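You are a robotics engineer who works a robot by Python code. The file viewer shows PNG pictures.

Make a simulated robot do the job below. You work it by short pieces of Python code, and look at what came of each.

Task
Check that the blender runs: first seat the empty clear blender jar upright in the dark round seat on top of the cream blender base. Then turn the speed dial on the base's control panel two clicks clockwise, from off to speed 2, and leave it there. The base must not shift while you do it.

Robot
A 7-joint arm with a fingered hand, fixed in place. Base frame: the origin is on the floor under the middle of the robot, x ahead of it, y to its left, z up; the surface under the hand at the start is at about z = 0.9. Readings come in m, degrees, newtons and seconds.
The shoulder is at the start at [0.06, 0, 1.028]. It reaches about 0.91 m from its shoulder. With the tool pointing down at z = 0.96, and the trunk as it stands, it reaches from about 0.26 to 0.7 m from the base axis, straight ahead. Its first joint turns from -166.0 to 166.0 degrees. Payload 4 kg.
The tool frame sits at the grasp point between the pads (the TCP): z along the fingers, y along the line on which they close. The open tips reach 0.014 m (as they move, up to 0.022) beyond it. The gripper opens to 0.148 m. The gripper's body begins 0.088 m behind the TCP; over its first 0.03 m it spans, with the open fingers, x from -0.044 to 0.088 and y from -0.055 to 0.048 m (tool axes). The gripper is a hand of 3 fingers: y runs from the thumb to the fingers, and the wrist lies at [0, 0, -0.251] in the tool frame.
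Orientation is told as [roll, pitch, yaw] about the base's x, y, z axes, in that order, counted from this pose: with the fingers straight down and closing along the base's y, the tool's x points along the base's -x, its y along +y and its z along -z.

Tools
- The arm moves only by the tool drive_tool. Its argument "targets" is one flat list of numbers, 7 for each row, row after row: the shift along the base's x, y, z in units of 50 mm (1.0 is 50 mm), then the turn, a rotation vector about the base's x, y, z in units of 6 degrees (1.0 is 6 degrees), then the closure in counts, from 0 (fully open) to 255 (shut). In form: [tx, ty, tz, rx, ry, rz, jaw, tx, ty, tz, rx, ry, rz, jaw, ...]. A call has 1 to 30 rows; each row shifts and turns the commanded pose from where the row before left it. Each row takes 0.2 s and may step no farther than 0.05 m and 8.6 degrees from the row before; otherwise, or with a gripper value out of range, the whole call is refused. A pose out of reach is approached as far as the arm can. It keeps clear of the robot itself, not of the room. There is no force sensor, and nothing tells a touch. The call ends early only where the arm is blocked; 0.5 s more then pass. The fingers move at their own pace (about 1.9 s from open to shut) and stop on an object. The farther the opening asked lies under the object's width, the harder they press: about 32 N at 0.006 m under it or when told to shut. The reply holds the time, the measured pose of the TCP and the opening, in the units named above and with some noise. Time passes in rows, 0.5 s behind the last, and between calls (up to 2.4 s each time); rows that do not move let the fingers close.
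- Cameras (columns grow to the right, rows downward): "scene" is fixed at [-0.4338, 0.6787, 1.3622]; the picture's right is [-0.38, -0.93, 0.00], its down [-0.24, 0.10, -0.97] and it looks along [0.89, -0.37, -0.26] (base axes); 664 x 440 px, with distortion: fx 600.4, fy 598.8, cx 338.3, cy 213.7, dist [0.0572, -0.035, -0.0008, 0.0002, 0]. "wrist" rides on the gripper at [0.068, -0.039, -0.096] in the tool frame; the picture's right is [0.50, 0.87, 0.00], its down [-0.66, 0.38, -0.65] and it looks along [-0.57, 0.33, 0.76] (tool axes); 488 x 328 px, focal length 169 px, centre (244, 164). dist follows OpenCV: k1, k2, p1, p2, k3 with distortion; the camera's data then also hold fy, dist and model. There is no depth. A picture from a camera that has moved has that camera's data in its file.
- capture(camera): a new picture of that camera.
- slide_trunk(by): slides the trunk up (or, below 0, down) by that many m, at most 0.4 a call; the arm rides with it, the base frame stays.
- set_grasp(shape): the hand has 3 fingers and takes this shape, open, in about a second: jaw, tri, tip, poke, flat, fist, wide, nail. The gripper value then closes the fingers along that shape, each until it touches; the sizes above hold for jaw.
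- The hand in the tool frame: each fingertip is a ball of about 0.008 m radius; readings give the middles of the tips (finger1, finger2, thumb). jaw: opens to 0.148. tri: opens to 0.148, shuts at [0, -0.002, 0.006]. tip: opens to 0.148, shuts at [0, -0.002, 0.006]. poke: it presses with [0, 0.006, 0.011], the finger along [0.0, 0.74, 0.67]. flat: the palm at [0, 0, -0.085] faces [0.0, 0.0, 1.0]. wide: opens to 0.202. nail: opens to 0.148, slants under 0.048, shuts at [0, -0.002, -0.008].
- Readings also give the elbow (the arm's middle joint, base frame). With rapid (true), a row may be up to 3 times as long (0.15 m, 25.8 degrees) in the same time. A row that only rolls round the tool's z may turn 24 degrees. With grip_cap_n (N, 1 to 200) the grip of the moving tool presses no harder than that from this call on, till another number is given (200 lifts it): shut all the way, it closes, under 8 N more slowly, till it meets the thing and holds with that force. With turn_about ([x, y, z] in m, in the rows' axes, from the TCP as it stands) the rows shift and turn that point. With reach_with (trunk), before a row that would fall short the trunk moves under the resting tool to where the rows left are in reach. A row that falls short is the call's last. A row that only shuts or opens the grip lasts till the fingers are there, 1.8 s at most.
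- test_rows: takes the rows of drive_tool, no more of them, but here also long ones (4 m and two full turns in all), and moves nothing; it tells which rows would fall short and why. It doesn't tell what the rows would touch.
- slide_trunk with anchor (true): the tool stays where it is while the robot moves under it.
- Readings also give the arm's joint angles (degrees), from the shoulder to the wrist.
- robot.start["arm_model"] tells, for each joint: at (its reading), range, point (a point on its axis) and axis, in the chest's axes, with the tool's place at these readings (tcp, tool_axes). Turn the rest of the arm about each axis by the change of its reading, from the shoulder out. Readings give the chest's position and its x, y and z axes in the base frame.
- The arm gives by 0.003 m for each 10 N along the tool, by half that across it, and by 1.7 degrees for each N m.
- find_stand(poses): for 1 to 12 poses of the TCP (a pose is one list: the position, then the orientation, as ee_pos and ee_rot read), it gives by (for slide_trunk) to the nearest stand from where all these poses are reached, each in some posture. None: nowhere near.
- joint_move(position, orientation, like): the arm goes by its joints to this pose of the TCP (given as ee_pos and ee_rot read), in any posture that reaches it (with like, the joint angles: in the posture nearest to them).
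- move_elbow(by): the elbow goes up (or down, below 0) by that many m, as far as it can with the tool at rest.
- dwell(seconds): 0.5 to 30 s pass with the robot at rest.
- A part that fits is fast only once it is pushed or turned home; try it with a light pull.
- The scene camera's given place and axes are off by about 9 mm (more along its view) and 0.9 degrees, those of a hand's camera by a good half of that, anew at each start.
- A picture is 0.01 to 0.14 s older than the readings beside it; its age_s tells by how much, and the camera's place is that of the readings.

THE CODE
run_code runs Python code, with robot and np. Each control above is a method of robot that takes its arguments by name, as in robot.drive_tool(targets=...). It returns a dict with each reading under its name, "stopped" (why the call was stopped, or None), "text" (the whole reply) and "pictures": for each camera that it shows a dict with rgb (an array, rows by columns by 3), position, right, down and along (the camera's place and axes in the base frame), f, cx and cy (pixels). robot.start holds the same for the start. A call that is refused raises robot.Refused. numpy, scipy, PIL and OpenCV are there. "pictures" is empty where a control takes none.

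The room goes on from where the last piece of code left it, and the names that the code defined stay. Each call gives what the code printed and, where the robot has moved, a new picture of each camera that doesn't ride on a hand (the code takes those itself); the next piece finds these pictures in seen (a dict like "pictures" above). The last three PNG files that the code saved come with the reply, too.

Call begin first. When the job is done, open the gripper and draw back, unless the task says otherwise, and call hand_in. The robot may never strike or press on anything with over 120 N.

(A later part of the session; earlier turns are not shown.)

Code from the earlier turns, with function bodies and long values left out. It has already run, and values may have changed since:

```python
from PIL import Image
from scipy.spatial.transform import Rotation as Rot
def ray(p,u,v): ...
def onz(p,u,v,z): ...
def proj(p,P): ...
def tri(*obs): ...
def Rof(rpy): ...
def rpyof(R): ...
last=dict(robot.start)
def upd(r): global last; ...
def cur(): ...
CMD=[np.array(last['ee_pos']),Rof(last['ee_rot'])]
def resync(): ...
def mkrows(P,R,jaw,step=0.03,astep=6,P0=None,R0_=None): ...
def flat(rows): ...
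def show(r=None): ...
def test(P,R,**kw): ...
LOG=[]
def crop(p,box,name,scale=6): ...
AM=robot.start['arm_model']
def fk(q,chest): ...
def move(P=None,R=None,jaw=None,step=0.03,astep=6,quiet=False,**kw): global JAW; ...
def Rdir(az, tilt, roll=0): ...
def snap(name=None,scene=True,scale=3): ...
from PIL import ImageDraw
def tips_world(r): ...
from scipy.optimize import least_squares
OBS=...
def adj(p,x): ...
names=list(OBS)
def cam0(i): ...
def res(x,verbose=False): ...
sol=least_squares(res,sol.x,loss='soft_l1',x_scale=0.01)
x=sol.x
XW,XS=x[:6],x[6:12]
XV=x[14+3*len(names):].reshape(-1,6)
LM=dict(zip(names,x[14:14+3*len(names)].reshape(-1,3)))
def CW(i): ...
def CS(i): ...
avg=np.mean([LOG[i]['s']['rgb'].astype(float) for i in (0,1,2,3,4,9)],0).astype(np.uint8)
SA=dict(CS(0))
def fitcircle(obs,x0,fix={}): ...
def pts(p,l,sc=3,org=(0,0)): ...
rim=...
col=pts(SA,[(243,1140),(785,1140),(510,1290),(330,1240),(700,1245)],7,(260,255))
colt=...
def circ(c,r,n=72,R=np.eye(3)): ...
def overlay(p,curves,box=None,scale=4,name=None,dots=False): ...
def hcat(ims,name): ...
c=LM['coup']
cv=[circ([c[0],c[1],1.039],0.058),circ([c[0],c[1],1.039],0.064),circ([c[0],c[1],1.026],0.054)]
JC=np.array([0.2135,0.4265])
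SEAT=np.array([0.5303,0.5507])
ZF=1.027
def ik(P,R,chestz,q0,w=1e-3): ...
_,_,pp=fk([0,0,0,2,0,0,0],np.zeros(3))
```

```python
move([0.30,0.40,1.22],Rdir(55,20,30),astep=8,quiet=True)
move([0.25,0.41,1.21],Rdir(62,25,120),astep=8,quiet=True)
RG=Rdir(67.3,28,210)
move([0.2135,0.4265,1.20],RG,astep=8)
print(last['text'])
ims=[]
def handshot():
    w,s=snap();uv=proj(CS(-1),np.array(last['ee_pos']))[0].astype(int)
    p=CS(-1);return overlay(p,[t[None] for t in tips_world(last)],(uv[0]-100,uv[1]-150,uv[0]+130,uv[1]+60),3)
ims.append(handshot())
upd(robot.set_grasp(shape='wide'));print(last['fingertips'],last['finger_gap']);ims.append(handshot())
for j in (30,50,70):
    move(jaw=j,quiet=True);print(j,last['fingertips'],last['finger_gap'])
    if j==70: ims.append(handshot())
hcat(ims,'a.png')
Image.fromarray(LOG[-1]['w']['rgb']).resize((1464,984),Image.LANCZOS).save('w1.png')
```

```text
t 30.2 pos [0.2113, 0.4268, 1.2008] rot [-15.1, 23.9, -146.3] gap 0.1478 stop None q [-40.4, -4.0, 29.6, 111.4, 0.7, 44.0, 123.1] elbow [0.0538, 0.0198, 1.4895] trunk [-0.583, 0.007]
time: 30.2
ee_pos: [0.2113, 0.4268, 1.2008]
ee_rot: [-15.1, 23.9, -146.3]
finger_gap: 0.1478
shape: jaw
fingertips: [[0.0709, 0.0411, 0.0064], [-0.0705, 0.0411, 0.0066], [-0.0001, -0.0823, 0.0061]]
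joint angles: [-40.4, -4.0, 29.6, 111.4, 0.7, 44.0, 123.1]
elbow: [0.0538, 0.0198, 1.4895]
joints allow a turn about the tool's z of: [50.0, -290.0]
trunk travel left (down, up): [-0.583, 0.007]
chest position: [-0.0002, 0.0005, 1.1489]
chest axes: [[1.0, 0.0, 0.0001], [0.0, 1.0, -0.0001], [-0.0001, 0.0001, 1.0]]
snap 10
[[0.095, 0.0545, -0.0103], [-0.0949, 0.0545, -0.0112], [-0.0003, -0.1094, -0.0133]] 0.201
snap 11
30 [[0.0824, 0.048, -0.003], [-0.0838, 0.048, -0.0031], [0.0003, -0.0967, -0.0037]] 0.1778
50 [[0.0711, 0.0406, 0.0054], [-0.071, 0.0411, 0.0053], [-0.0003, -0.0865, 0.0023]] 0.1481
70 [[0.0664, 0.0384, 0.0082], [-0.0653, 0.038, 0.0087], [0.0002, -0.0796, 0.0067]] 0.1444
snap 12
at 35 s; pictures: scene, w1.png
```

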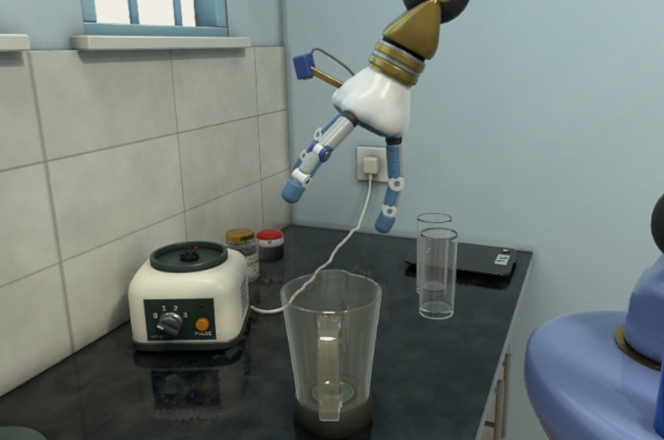

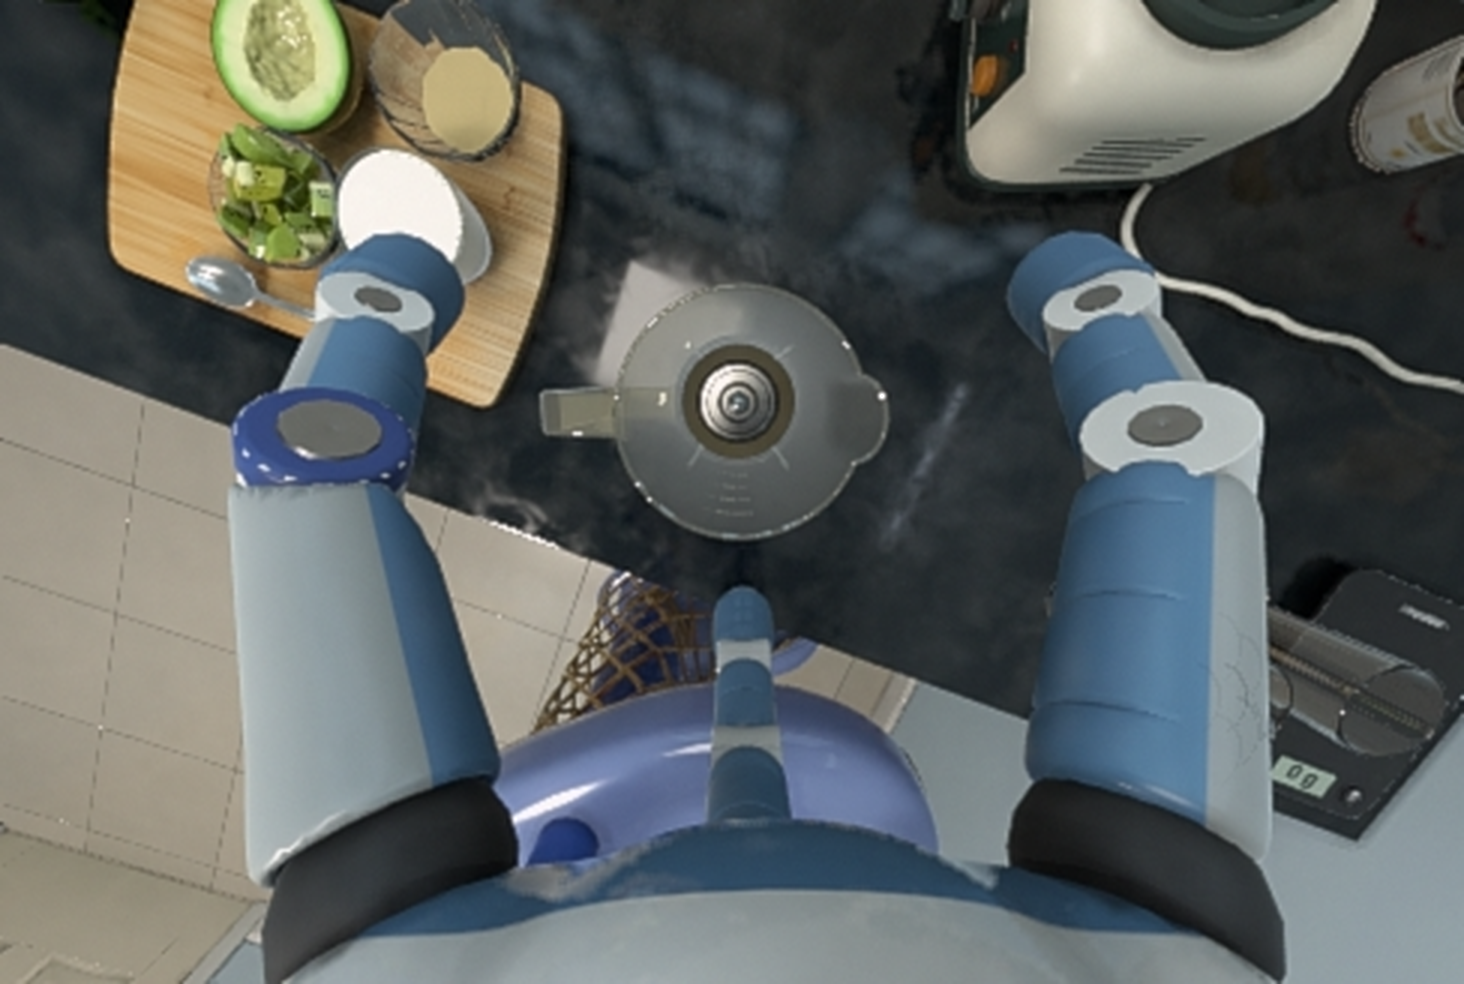

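View /workdir/runs/start0/a.png

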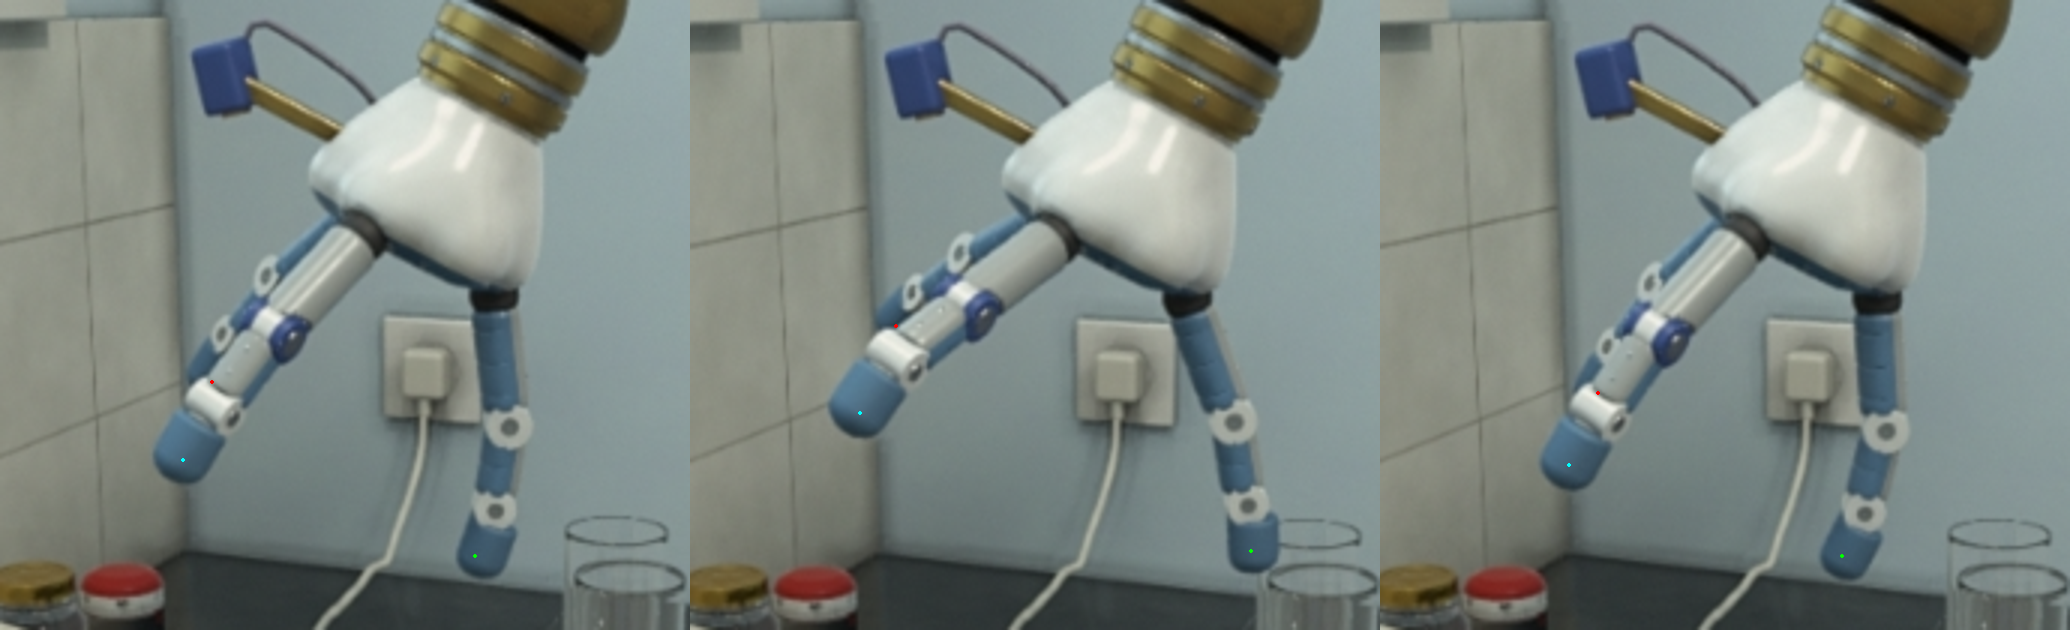

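```python
def fingerpts(i,l):
    L=LOG[i];p=CS(i);r=L['r'];R=Rof(r['ee_rot']);P=np.array(r['ee_pos'])
    uv=proj(p,P)[0].astype(int);e=np.array([-0.866,0.5,0]);n=R@np.array([0.5,0.866,0]);out=[]
    for (u,v) in l:
        o,d=ray(p,uv[0]-100+u/3,uv[1]-150+v/3);X=o+d*((P-o)@n)/(d@n);t=R.T@(X-P);out.append((t@e,t[2]))
    return np.array(out)
Fa=fingerpts(10,[(494,298),(509,427),(495,512),(480,560)]);print(Fa)
Fb=fingerpts(11,[(497,300),(544,423),(558,505),(562,553)]);print(Fb)
Fc=fingerpts(12,[(498,300),(505,432),(484,513),(465,560)]);print(Fc)
def finger(rho):
    # links for a tip radius rho (interpolated), with the radii of the links
    t=(rho-0.082)/(0.109-0.082);F=Fa+(Fb-Fa)*t if t>0 else Fa+(Fc-Fa)*(0.082-rho)/(0.082-0.076)
    return np.concatenate([np.linspace(F[k],F[k+1],8) for k in range(3)])
def jarsd(X):
    # signed distance of points (jar frame: z from the rim, up) to the wall's outer surface and the rim
    r=np.hypot(X[:,0],X[:,1]);z=X[:,2];a=np.array([0.0473,-0.14]);b=np.array([0.063,0.]);Q=np.stack([r,z],1)
    t=np.clip(((Q-a)@(b-a))/((b-a)@(b-a)),0,1);C=a+t[:,None]*(b-a)
    d=np.linalg.norm(Q-C,axis=1);inside=(z<0)&(r<0.063+z*0.112)
    return np.where(inside,-d,d)
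def contact(th,zc,de,psi):
    s,c=np.sin(np.radians(th)),np.cos(np.radians(th))
    for rho in np.arange(0.105,0.05,-0.0005):
        F=finger(rho);f=F[:,0]*np.cos(np.radians(psi))-de;l=F[:,0]*np.sin(np.radians(psi));z=F[:,1]-zc
        X=np.stack([f*c+z*s,l,f*s-z*c],1);d=jarsd(X)
        if d.min()<0.0095:
            k=d.argmin();return round(rho,4),k,X[k].round(3),round(np.degrees(np.arctan2(X[k,1],X[k,0])),1)
for zc in (-0.018,-0.024,-0.03):
    for de in (0.008,0.012,0.016):
        print(zc,de,'near',contact(28,zc,de,180),'far',contact(28,zc,de,60))
```

```text
[[ 0.0387 -0.0873]
 [ 0.0681 -0.0456]
 [ 0.0798 -0.0128]
 [ 0.084   0.0073]]
[[ 0.0386 -0.0876]
 [ 0.078  -0.0537]
 [ 0.099  -0.0273]
 [ 0.1101 -0.0107]]
[[ 0.0389 -0.0878]
 [ 0.0662 -0.0436]
 [ 0.0747 -0.011 ]
 [ 0.0773  0.0096]]
-0.018 0.008 near (np.float64(0.0785), np.int64(23), array([-0.065,  0.   , -0.065]), np.float64(180.0)) far (np.float64(0.075), np.int64(18), array([0.032, 0.064, 0.002]), np.float64(63.6))
-0.018 0.012 near (np.float64(0.075), np.int64(23), array([-0.065,  0.   , -0.066]), np.float64(180.0)) far (np.float64(0.077), np.int64(17), array([0.027, 0.066, 0.004]), np.float64(67.3))
-0.018 0.016 near (np.float64(0.072), np.int64(23), array([-0.065,  0.   , -0.067]), np.float64(180.0)) far (np.float64(0.079), np.int64(17), array([0.024, 0.067, 0.003]), np.float64(70.1))
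-0.024 0.008 near (np.float64(0.08), np.int64(23), array([-0.064,  0.   , -0.07 ]), np.float64(180.0)) far (np.float64(0.076), np.int64(14), array([0.029, 0.064, 0.006]), np.float64(65.3))
-0.024 0.012 near (np.float64(0.077), np.int64(23), array([-0.064,  0.   , -0.072]), np.float64(180.0)) far (np.float64(0.0785), np.int64(14), array([0.026, 0.065, 0.005]), np.float64(68.1))
-0.024 0.016 near (np.float64(0.074), np.int64(23), array([-0.064,  0.   , -0.073]), np.float64(180.0)) far (np.float64(0.081), np.int64(14), array([0.023, 0.067, 0.005]), np.float64(70.9))
-0.03 0.008 near (np.float64(0.0845), np.int64(4), array([-0.072,  0.   , -0.   ]), np.float64(180.0)) far (np.float64(0.078), np.int64(13), array([0.03 , 0.064, 0.006]), np.float64(65.0))
-0.03 0.012 near (np.float64(0.079), np.int64(23), array([-0.064,  0.   , -0.077]), np.float64(180.0)) far (np.float64(0.081), np.int64(13), array([0.027, 0.066, 0.005]), np.float64(67.9))
-0.03 0.016 near (np.float64(0.0755), np.int64(23), array([-0.063,  0.   , -0.079]), np.float64(180.0)) far (np.float64(0.084), np.int64(13), array([0.023, 0.067, 0.005]), np.float64(70.8))
at 35 s; pictures: none, as the robot has not moved
```

```python
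def jarcurves(c,zb=0.9,R=np.eye(3)):
    b=np.r_[c[:2],zb]
    return [circ(b+R@[0,0,0.173],0.063,R=R),circ(b+R@[0,0,0.033],0.0473,R=R),circ(b,0.0507,R=R),(b+R@[0,0,0.037])[None]]
im1=overlay(CW(12),jarcurves(JC),(170,80,310,195),6,dots=True)
AZ=68.8;TH=28
RG=Rdir(AZ,TH,210);fG=-Rdir(AZ,TH,0)[:,0]
PG=np.r_[JC,1.073]-0.0105*fG+0.019*RG[:,2];print(PG)
move(PG+[0,0,0.14],RG,jaw=20,quiet=True)
move(PG+[0,0,0.05],RG,step=0.02)
upd(robot.dwell(seconds=0.5));show();print(last['fingertips'])
snap()
im2=overlay(CW(13),jarcurves(JC),(140,50,340,220),4,dots=True)
hcat([im1,im2],'a.png')
overlay(CS(13),jarcurves(JC),(220,130,440,440),4,'b.png',dots=True)
```

```text
[0.2134 0.4262 1.0513]
t 36.7 pos [0.211, 0.4248, 1.1014] rot [-14.9, 24.0, -144.5] gap 0.1868 stop None q [-40.9, 2.4, 30.6, 123.9, -5.3, 26.1, 126.7] elbow [0.0811, 0.0437, 1.483] trunk [-0.583, 0.007]
t 37.2 pos [0.211, 0.4249, 1.1018] rot [-14.9, 24.0, -144.6] gap 0.1868 stop None q [-40.9, 2.4, 30.6, 123.9, -5.3, 26.1, 126.7] elbow [0.0811, 0.0437, 1.483] trunk [-0.583, 0.007]
[[0.0876, 0.0508, -0.0063], [-0.0874, 0.0504, -0.0056], [0.0002, -0.1011, -0.0072]]
snap 13
at 37 s; pictures: scene, a.png, b.png
```

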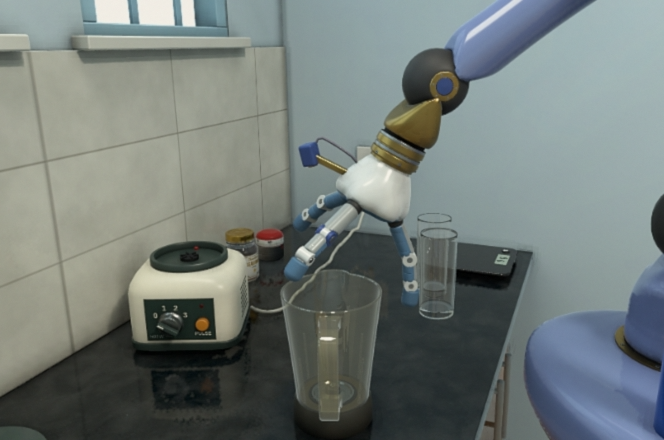

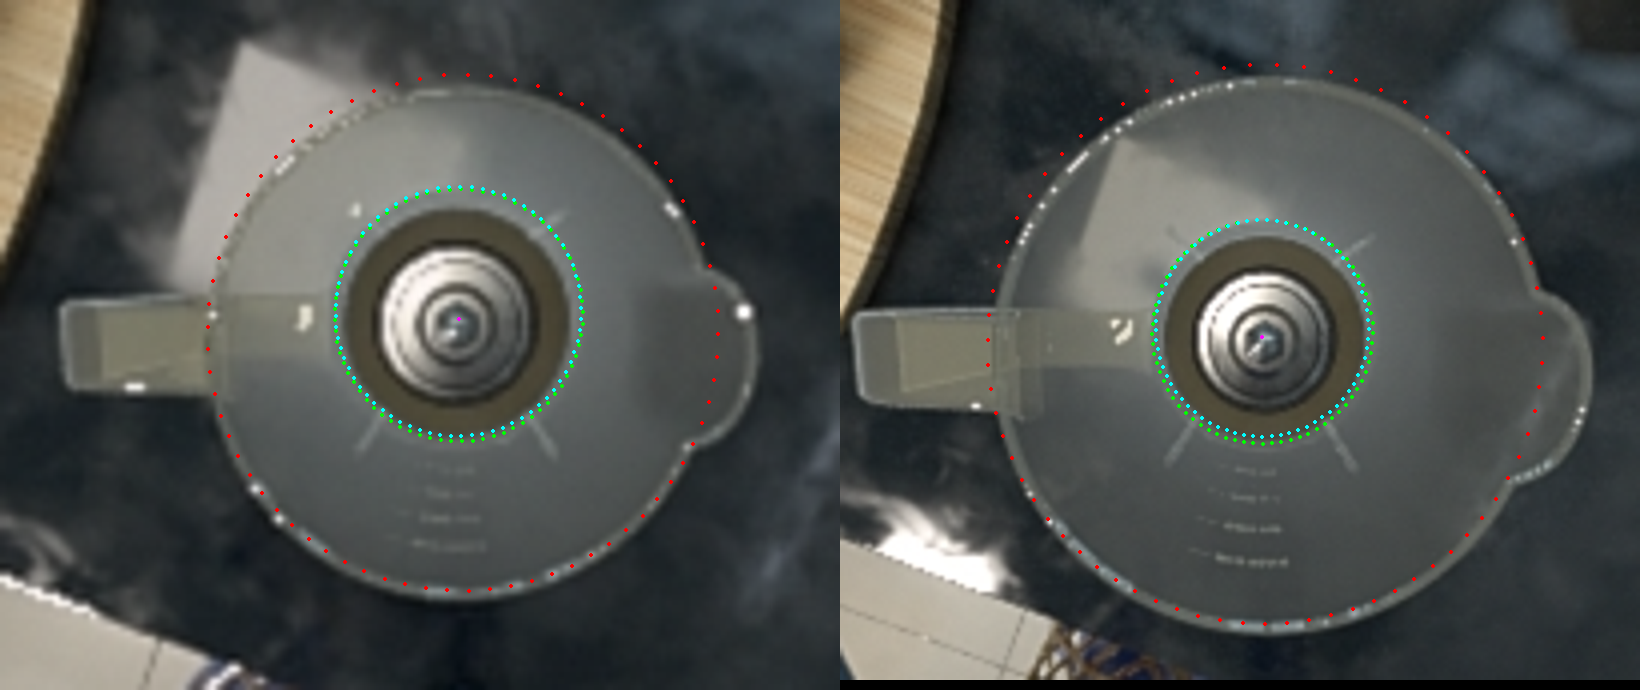

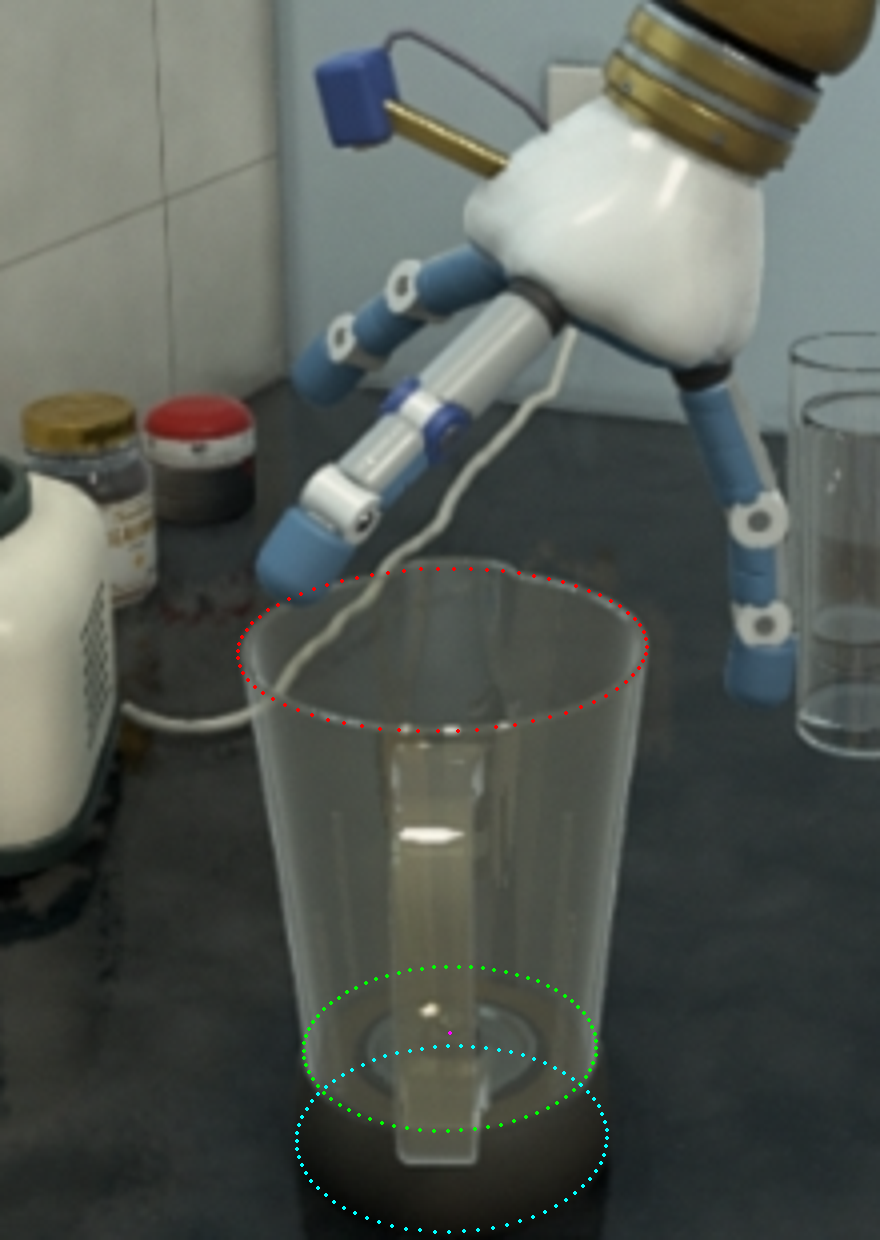

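```python
move(PG+[0.001,0.0005,0],RG,step=0.0125)
move(jaw=45,quiet=True)
upd(robot.dwell(seconds=0.5));show();print(last['fingertips'])
snap()
overlay(CW(-1),jarcurves(JC),None,3,'a.png',dots=True)
overlay(CS(-1),jarcurves(JC),(240,160,420,440),4,'b.png',dots=True)
```

```text
t 38.7 pos [0.2132, 0.4246, 1.0541] rot [-14.9, 24.0, -144.6] gap 0.1868 stop None q [-45.0, 8.4, 27.5, 127.6, -16.7, 17.5, 137.3] elbow [0.1031, 0.0693, 1.4767] trunk [-0.583, 0.007]
t 40.6 pos [0.2132, 0.4246, 1.0542] rot [-14.9, 24.0, -144.6] gap 0.1667 stop None q [-45.0, 8.4, 27.5, 127.6, -16.7, 17.6, 137.3] elbow [0.1031, 0.0693, 1.4767] trunk [-0.583, 0.007]
[[0.0788, 0.0465, -0.0002], [-0.0793, 0.0454, 0.0003], [-0.0001, -0.0909, -0.0007]]
snap 14
at 41 s; pictures: scene, a.png, b.png
```

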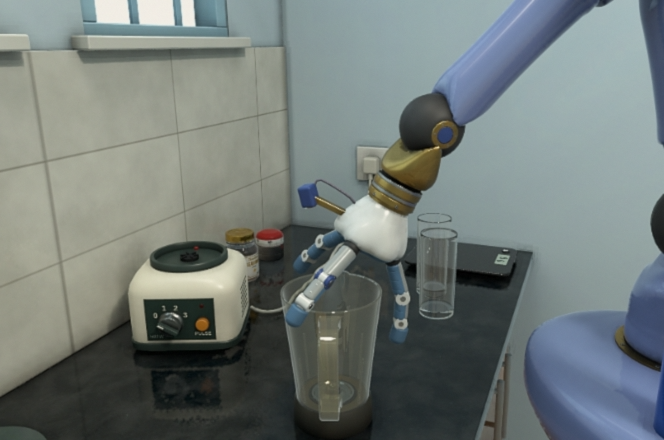

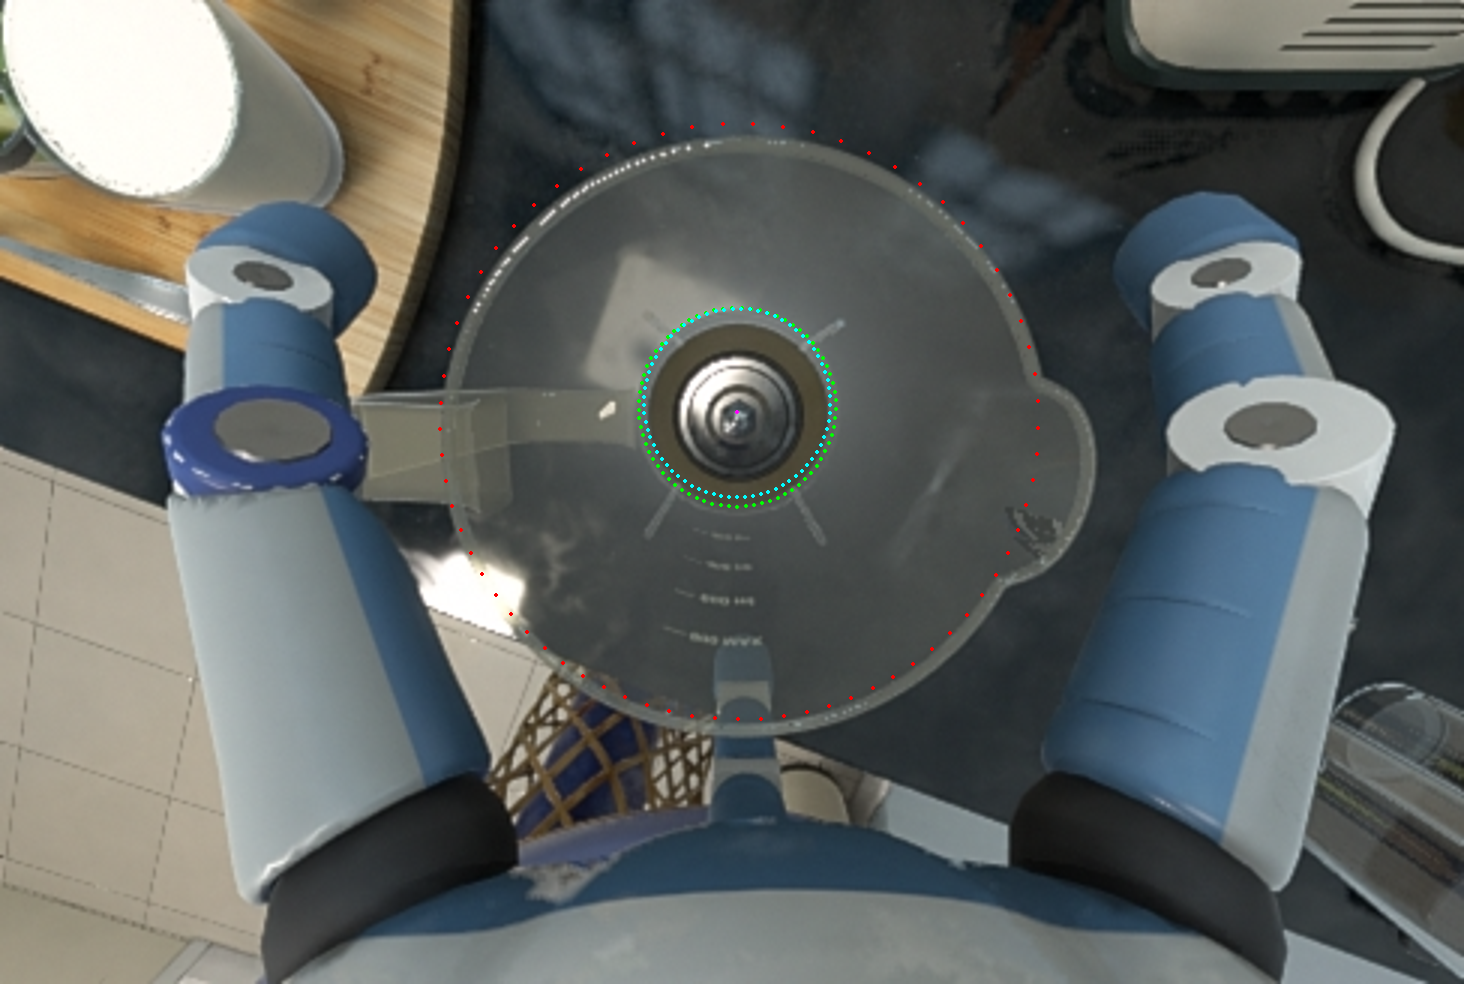

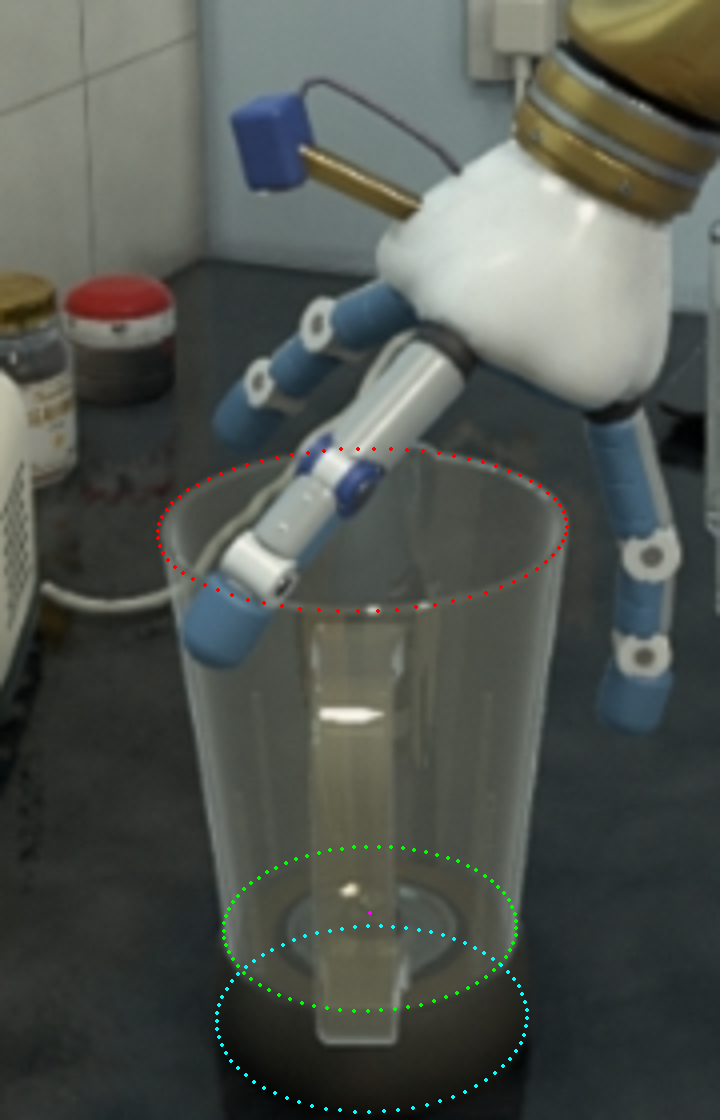

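```python
move(CMD[0]+[0,0,-0.002],quiet=True)
move(jaw=255,quiet=True,grip_cap_n=3)
upd(robot.dwell(seconds=1.0));show();print(last['fingertips'],[round(np.hypot(*t[:2]),4) for t in last['fingertips']]);print(last['text'])
snap()
overlay(CW(-1),jarcurves(JC),None,3,'a.png',dots=True)
overlay(CS(-1),jarcurves(JC),(240,160,420,440),4,'b.png',dots=True)
```

```text
t 44.1 pos [0.2131, 0.4251, 1.0502] rot [-15.0, 23.9, -144.6] gap 0.1257 stop None q [-45.2, 8.7, 27.2, 127.6, -17.1, 17.4, 137.6] elbow [0.1075, 0.0719, 1.4771] trunk [-0.583, 0.007]
[[0.0574, 0.0335, 0.0061], [-0.0642, 0.0365, 0.0064], [-0.0004, -0.0725, 0.0057]] [np.float64(0.0665), np.float64(0.0739), np.float64(0.0725)]
time: 44.1
ee_pos: [0.2131, 0.4251, 1.0502]
ee_rot: [-15.0, 23.9, -144.6]
finger_gap: 0.1257
shape: wide
fingertips: [[0.0574, 0.0335, 0.0061], [-0.0642, 0.0365, 0.0064], [-0.0004, -0.0725, 0.0057]]
joint angles: [-45.2, 8.7, 27.2, 127.6, -17.1, 17.4, 137.6]
elbow: [0.1075, 0.0719, 1.4771]
trunk travel left (down, up): [-0.583, 0.007]
chest position: [-0.0003, 0.0006, 1.1489]
chest axes: [[1.0, 0.0, 0.0001], [0.0, 1.0, -0.0002], [-0.0001, 0.0002, 1.0]]
snap 15
at 44 s; pictures: scene, a.png, b.png
```

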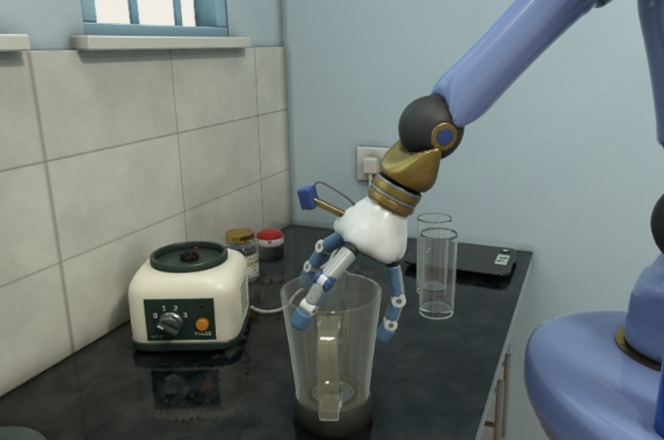

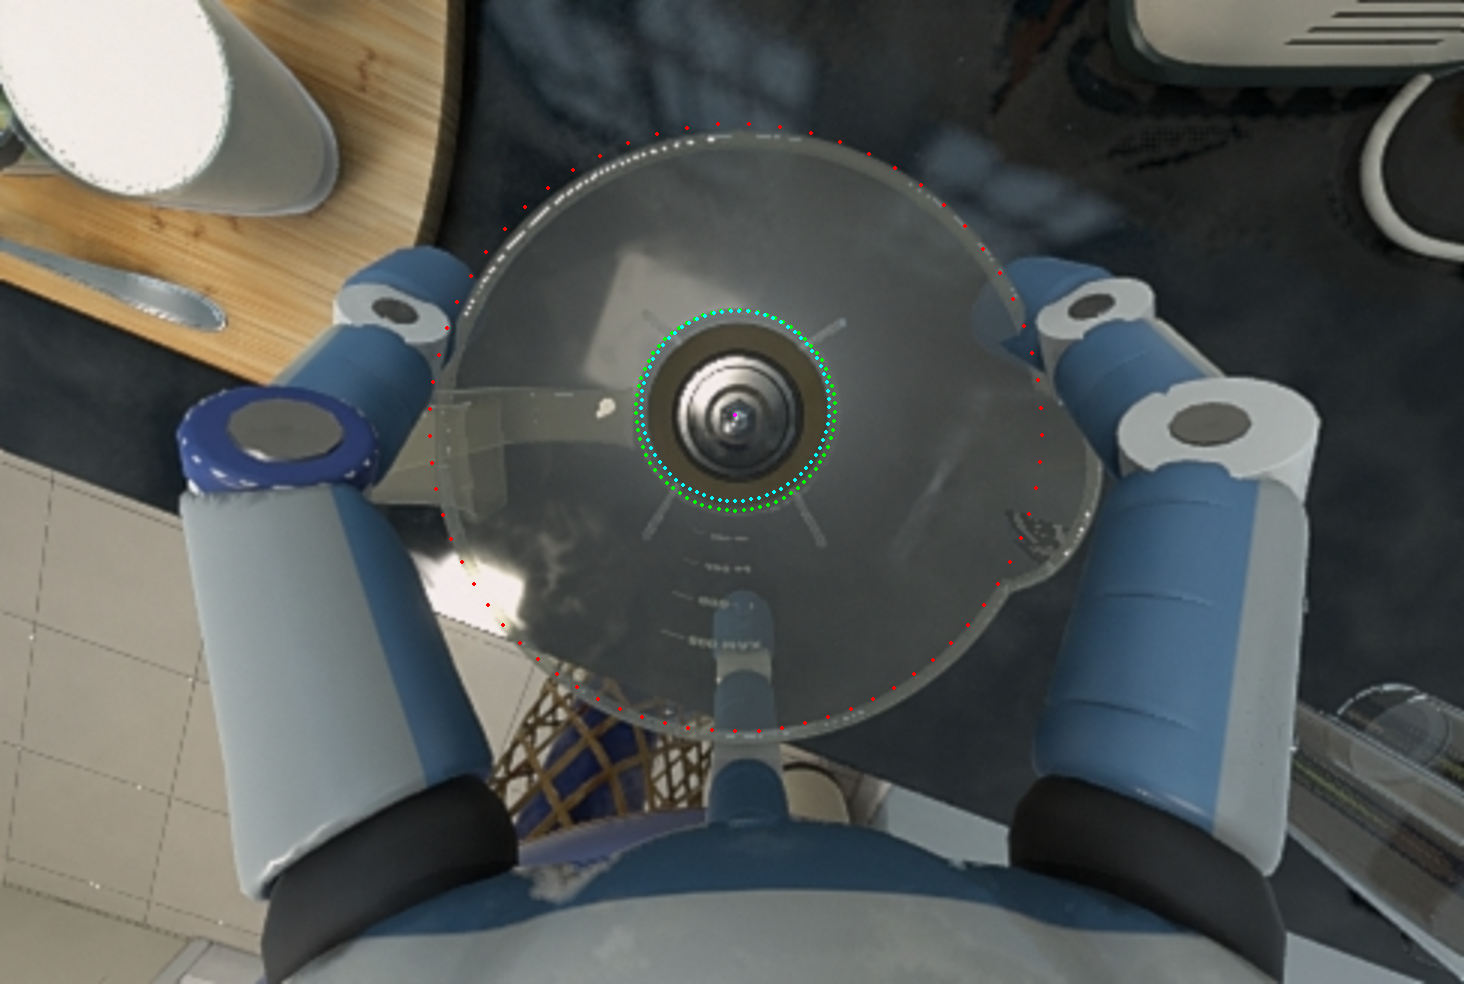

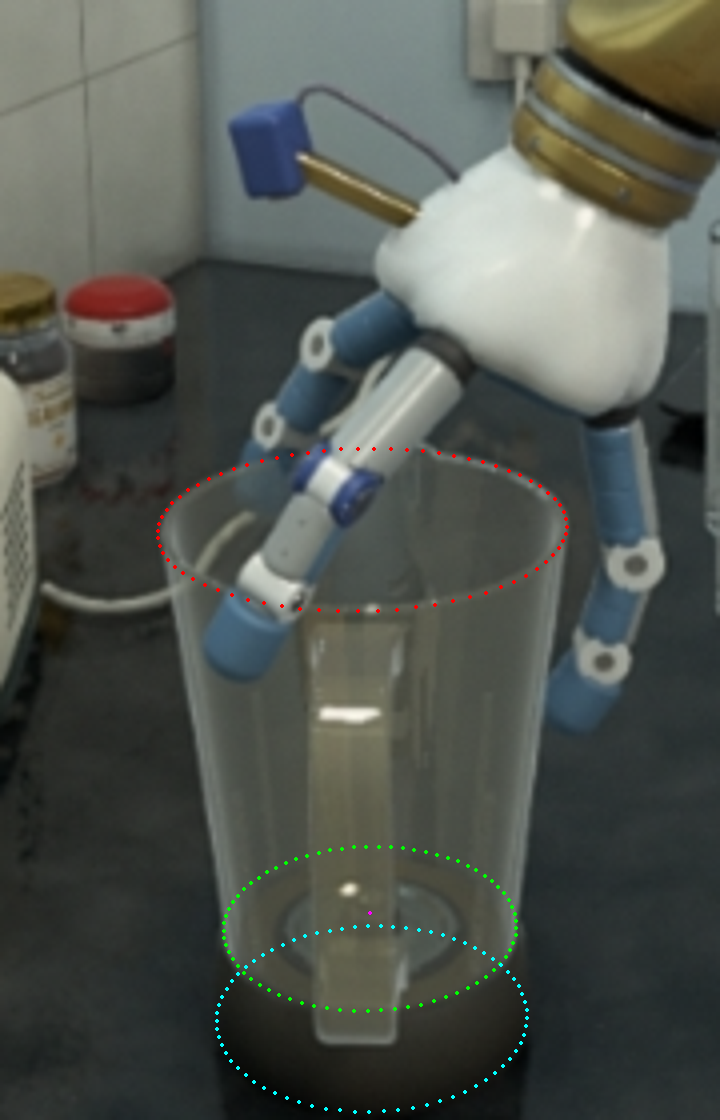

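```python
def tipsinfo(): print(last['fingertips'],[float(round(np.hypot(*t[:2]),4)) for t in last['fingertips']],last['finger_gap'])
for cap in (10,25):
    move(jaw=255,quiet=True,grip_cap_n=cap);upd(robot.dwell(seconds=0.5));show();tipsinfo()
snap()
i1=overlay(CS(-1),jarcurves(JC),(240,160,420,440),4,dots=True)
move(CMD[0]+[0,0,0.015],step=0.004);upd(robot.dwell(seconds=0.5));show();tipsinfo()
snap()
dz=last['ee_pos'][2]-LOG[-2]['r']['ee_pos'][2]
i2=overlay(CS(-1),jarcurves(JC,0.9+dz),(240,160,420,440),4,dots=True)
hcat([i1,i2],'b.png')
overlay(CW(-1),jarcurves(JC,0.9+dz),None,3,'a.png',dots=True)
```

```text
t 45.3 pos [0.213, 0.4249, 1.0502] rot [-14.9, 23.8, -144.5] gap 0.1238 stop None q [-45.3, 8.8, 27.2, 127.5, -17.2, 17.6, 137.7] elbow [0.1075, 0.0719, 1.4771] trunk [-0.583, 0.007]
[[0.0563, 0.0333, 0.0055], [-0.0617, 0.0363, 0.006], [-0.0003, -0.0706, 0.0061]] [0.0654, 0.0716, 0.0706] 0.1238
t 46.4 pos [0.2121, 0.4244, 1.0513] rot [-14.5, 23.7, -144.4] gap 0.1222 stop None q [-45.4, 8.7, 27.2, 127.3, -17.2, 18.0, 137.7] elbow [0.1075, 0.0719, 1.4771] trunk [-0.583, 0.007]
[[0.0549, 0.0338, 0.006], [-0.0617, 0.0363, 0.006], [-0.0001, -0.0684, 0.0061]] [0.0645, 0.0716, 0.0684] 0.1222
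snap 16
t 47.6 pos [0.2133, 0.4269, 1.0648] rot [-14.9, 24.0, -144.6] gap 0.1222 stop None q [-43.4, 7.0, 28.8, 126.7, -13.5, 19.6, 134.1] elbow [0.101, 0.0615, 1.4817] trunk [-0.583, 0.007]
t 48.1 pos [0.2132, 0.4268, 1.0647] rot [-14.9, 24.0, -144.6] gap 0.1222 stop None q [-43.4, 7.0, 28.8, 126.7, -13.5, 19.6, 134.1] elbow [0.101, 0.0615, 1.4817] trunk [-0.583, 0.007]
[[0.0559, 0.0344, 0.0058], [-0.0607, 0.0365, 0.006], [-0.0001, -0.0684, 0.0061]] [0.0656, 0.0708, 0.0684] 0.1222
snap 17
at 48 s; pictures: scene, b.png, a.png
```

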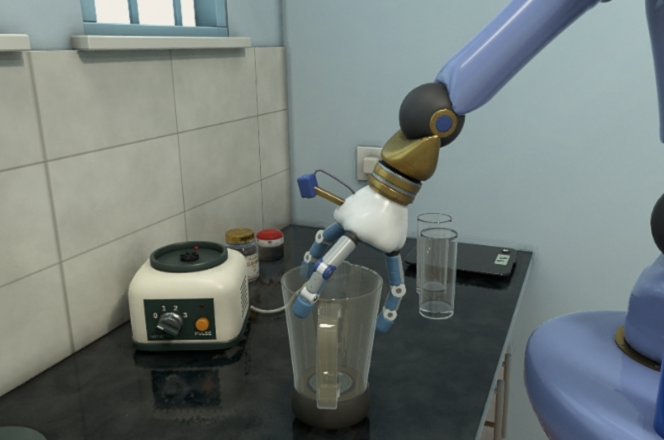

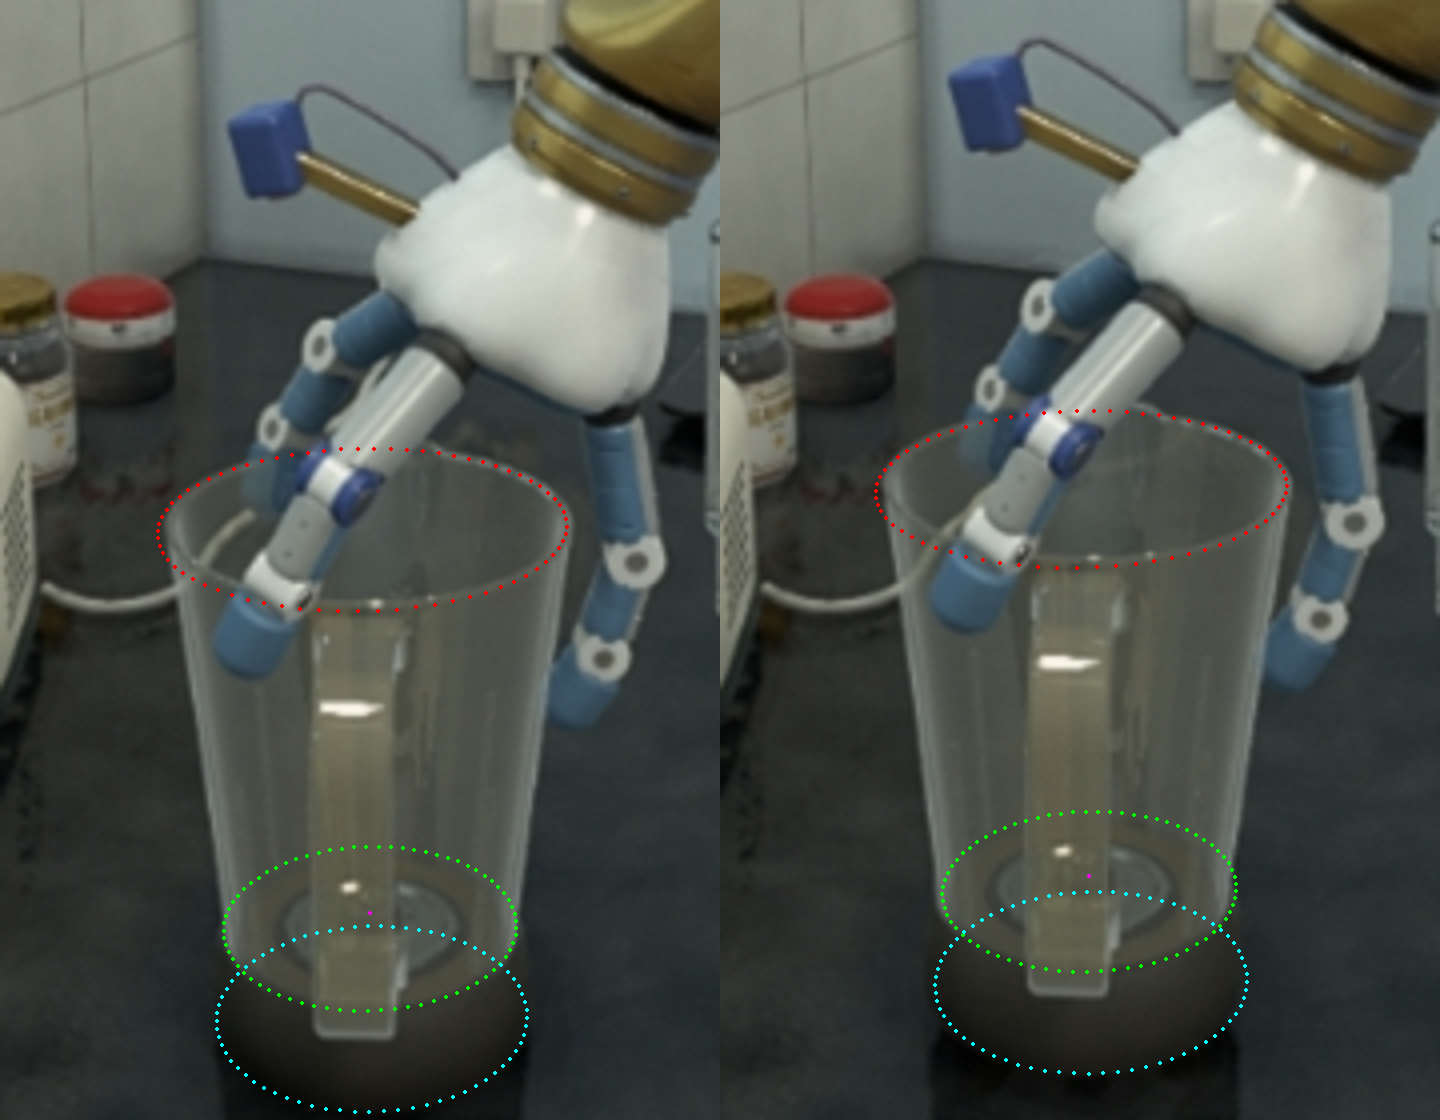

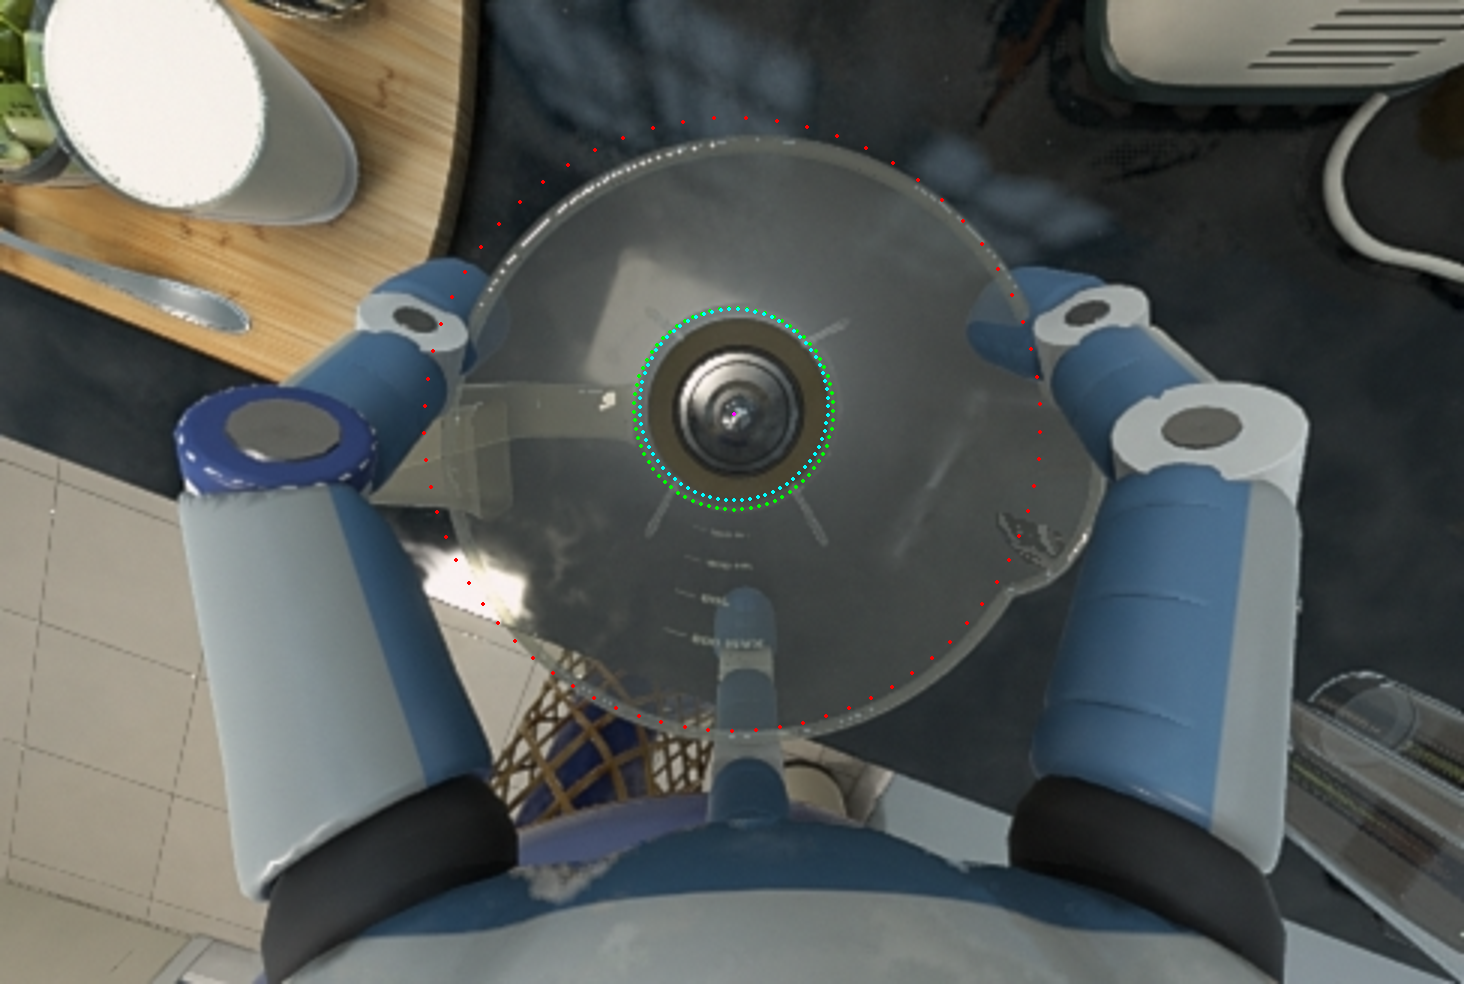

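```python
upd(robot.dwell(seconds=5));show();tipsinfo()
snap()
i1=overlay(CS(17),jarcurves(JC,0.9+dz),(240,160,420,440),4,dots=True)
i2=overlay(CS(18),jarcurves(JC,0.9+dz),(240,160,420,440),4,dots=True)
hcat([i1,i2],'b.png')
hcat([overlay(CW(k),[],(140,35,375,255),4) for k in (17,18)],'a.png')
```

```text
t 53.1 pos [0.2132, 0.4268, 1.0646] rot [-14.9, 24.0, -144.6] gap 0.1224 stop None q [-43.4, 7.0, 28.8, 126.7, -13.5, 19.6, 134.1] elbow [0.101, 0.0615, 1.4817] trunk [-0.583, 0.007]
[[0.0559, 0.0344, 0.0058], [-0.0602, 0.0372, 0.0061], [0.0005, -0.0669, 0.006]] [0.0656, 0.0708, 0.0669] 0.1224
snap 18
at 53 s; pictures: scene, b.png, a.png
```

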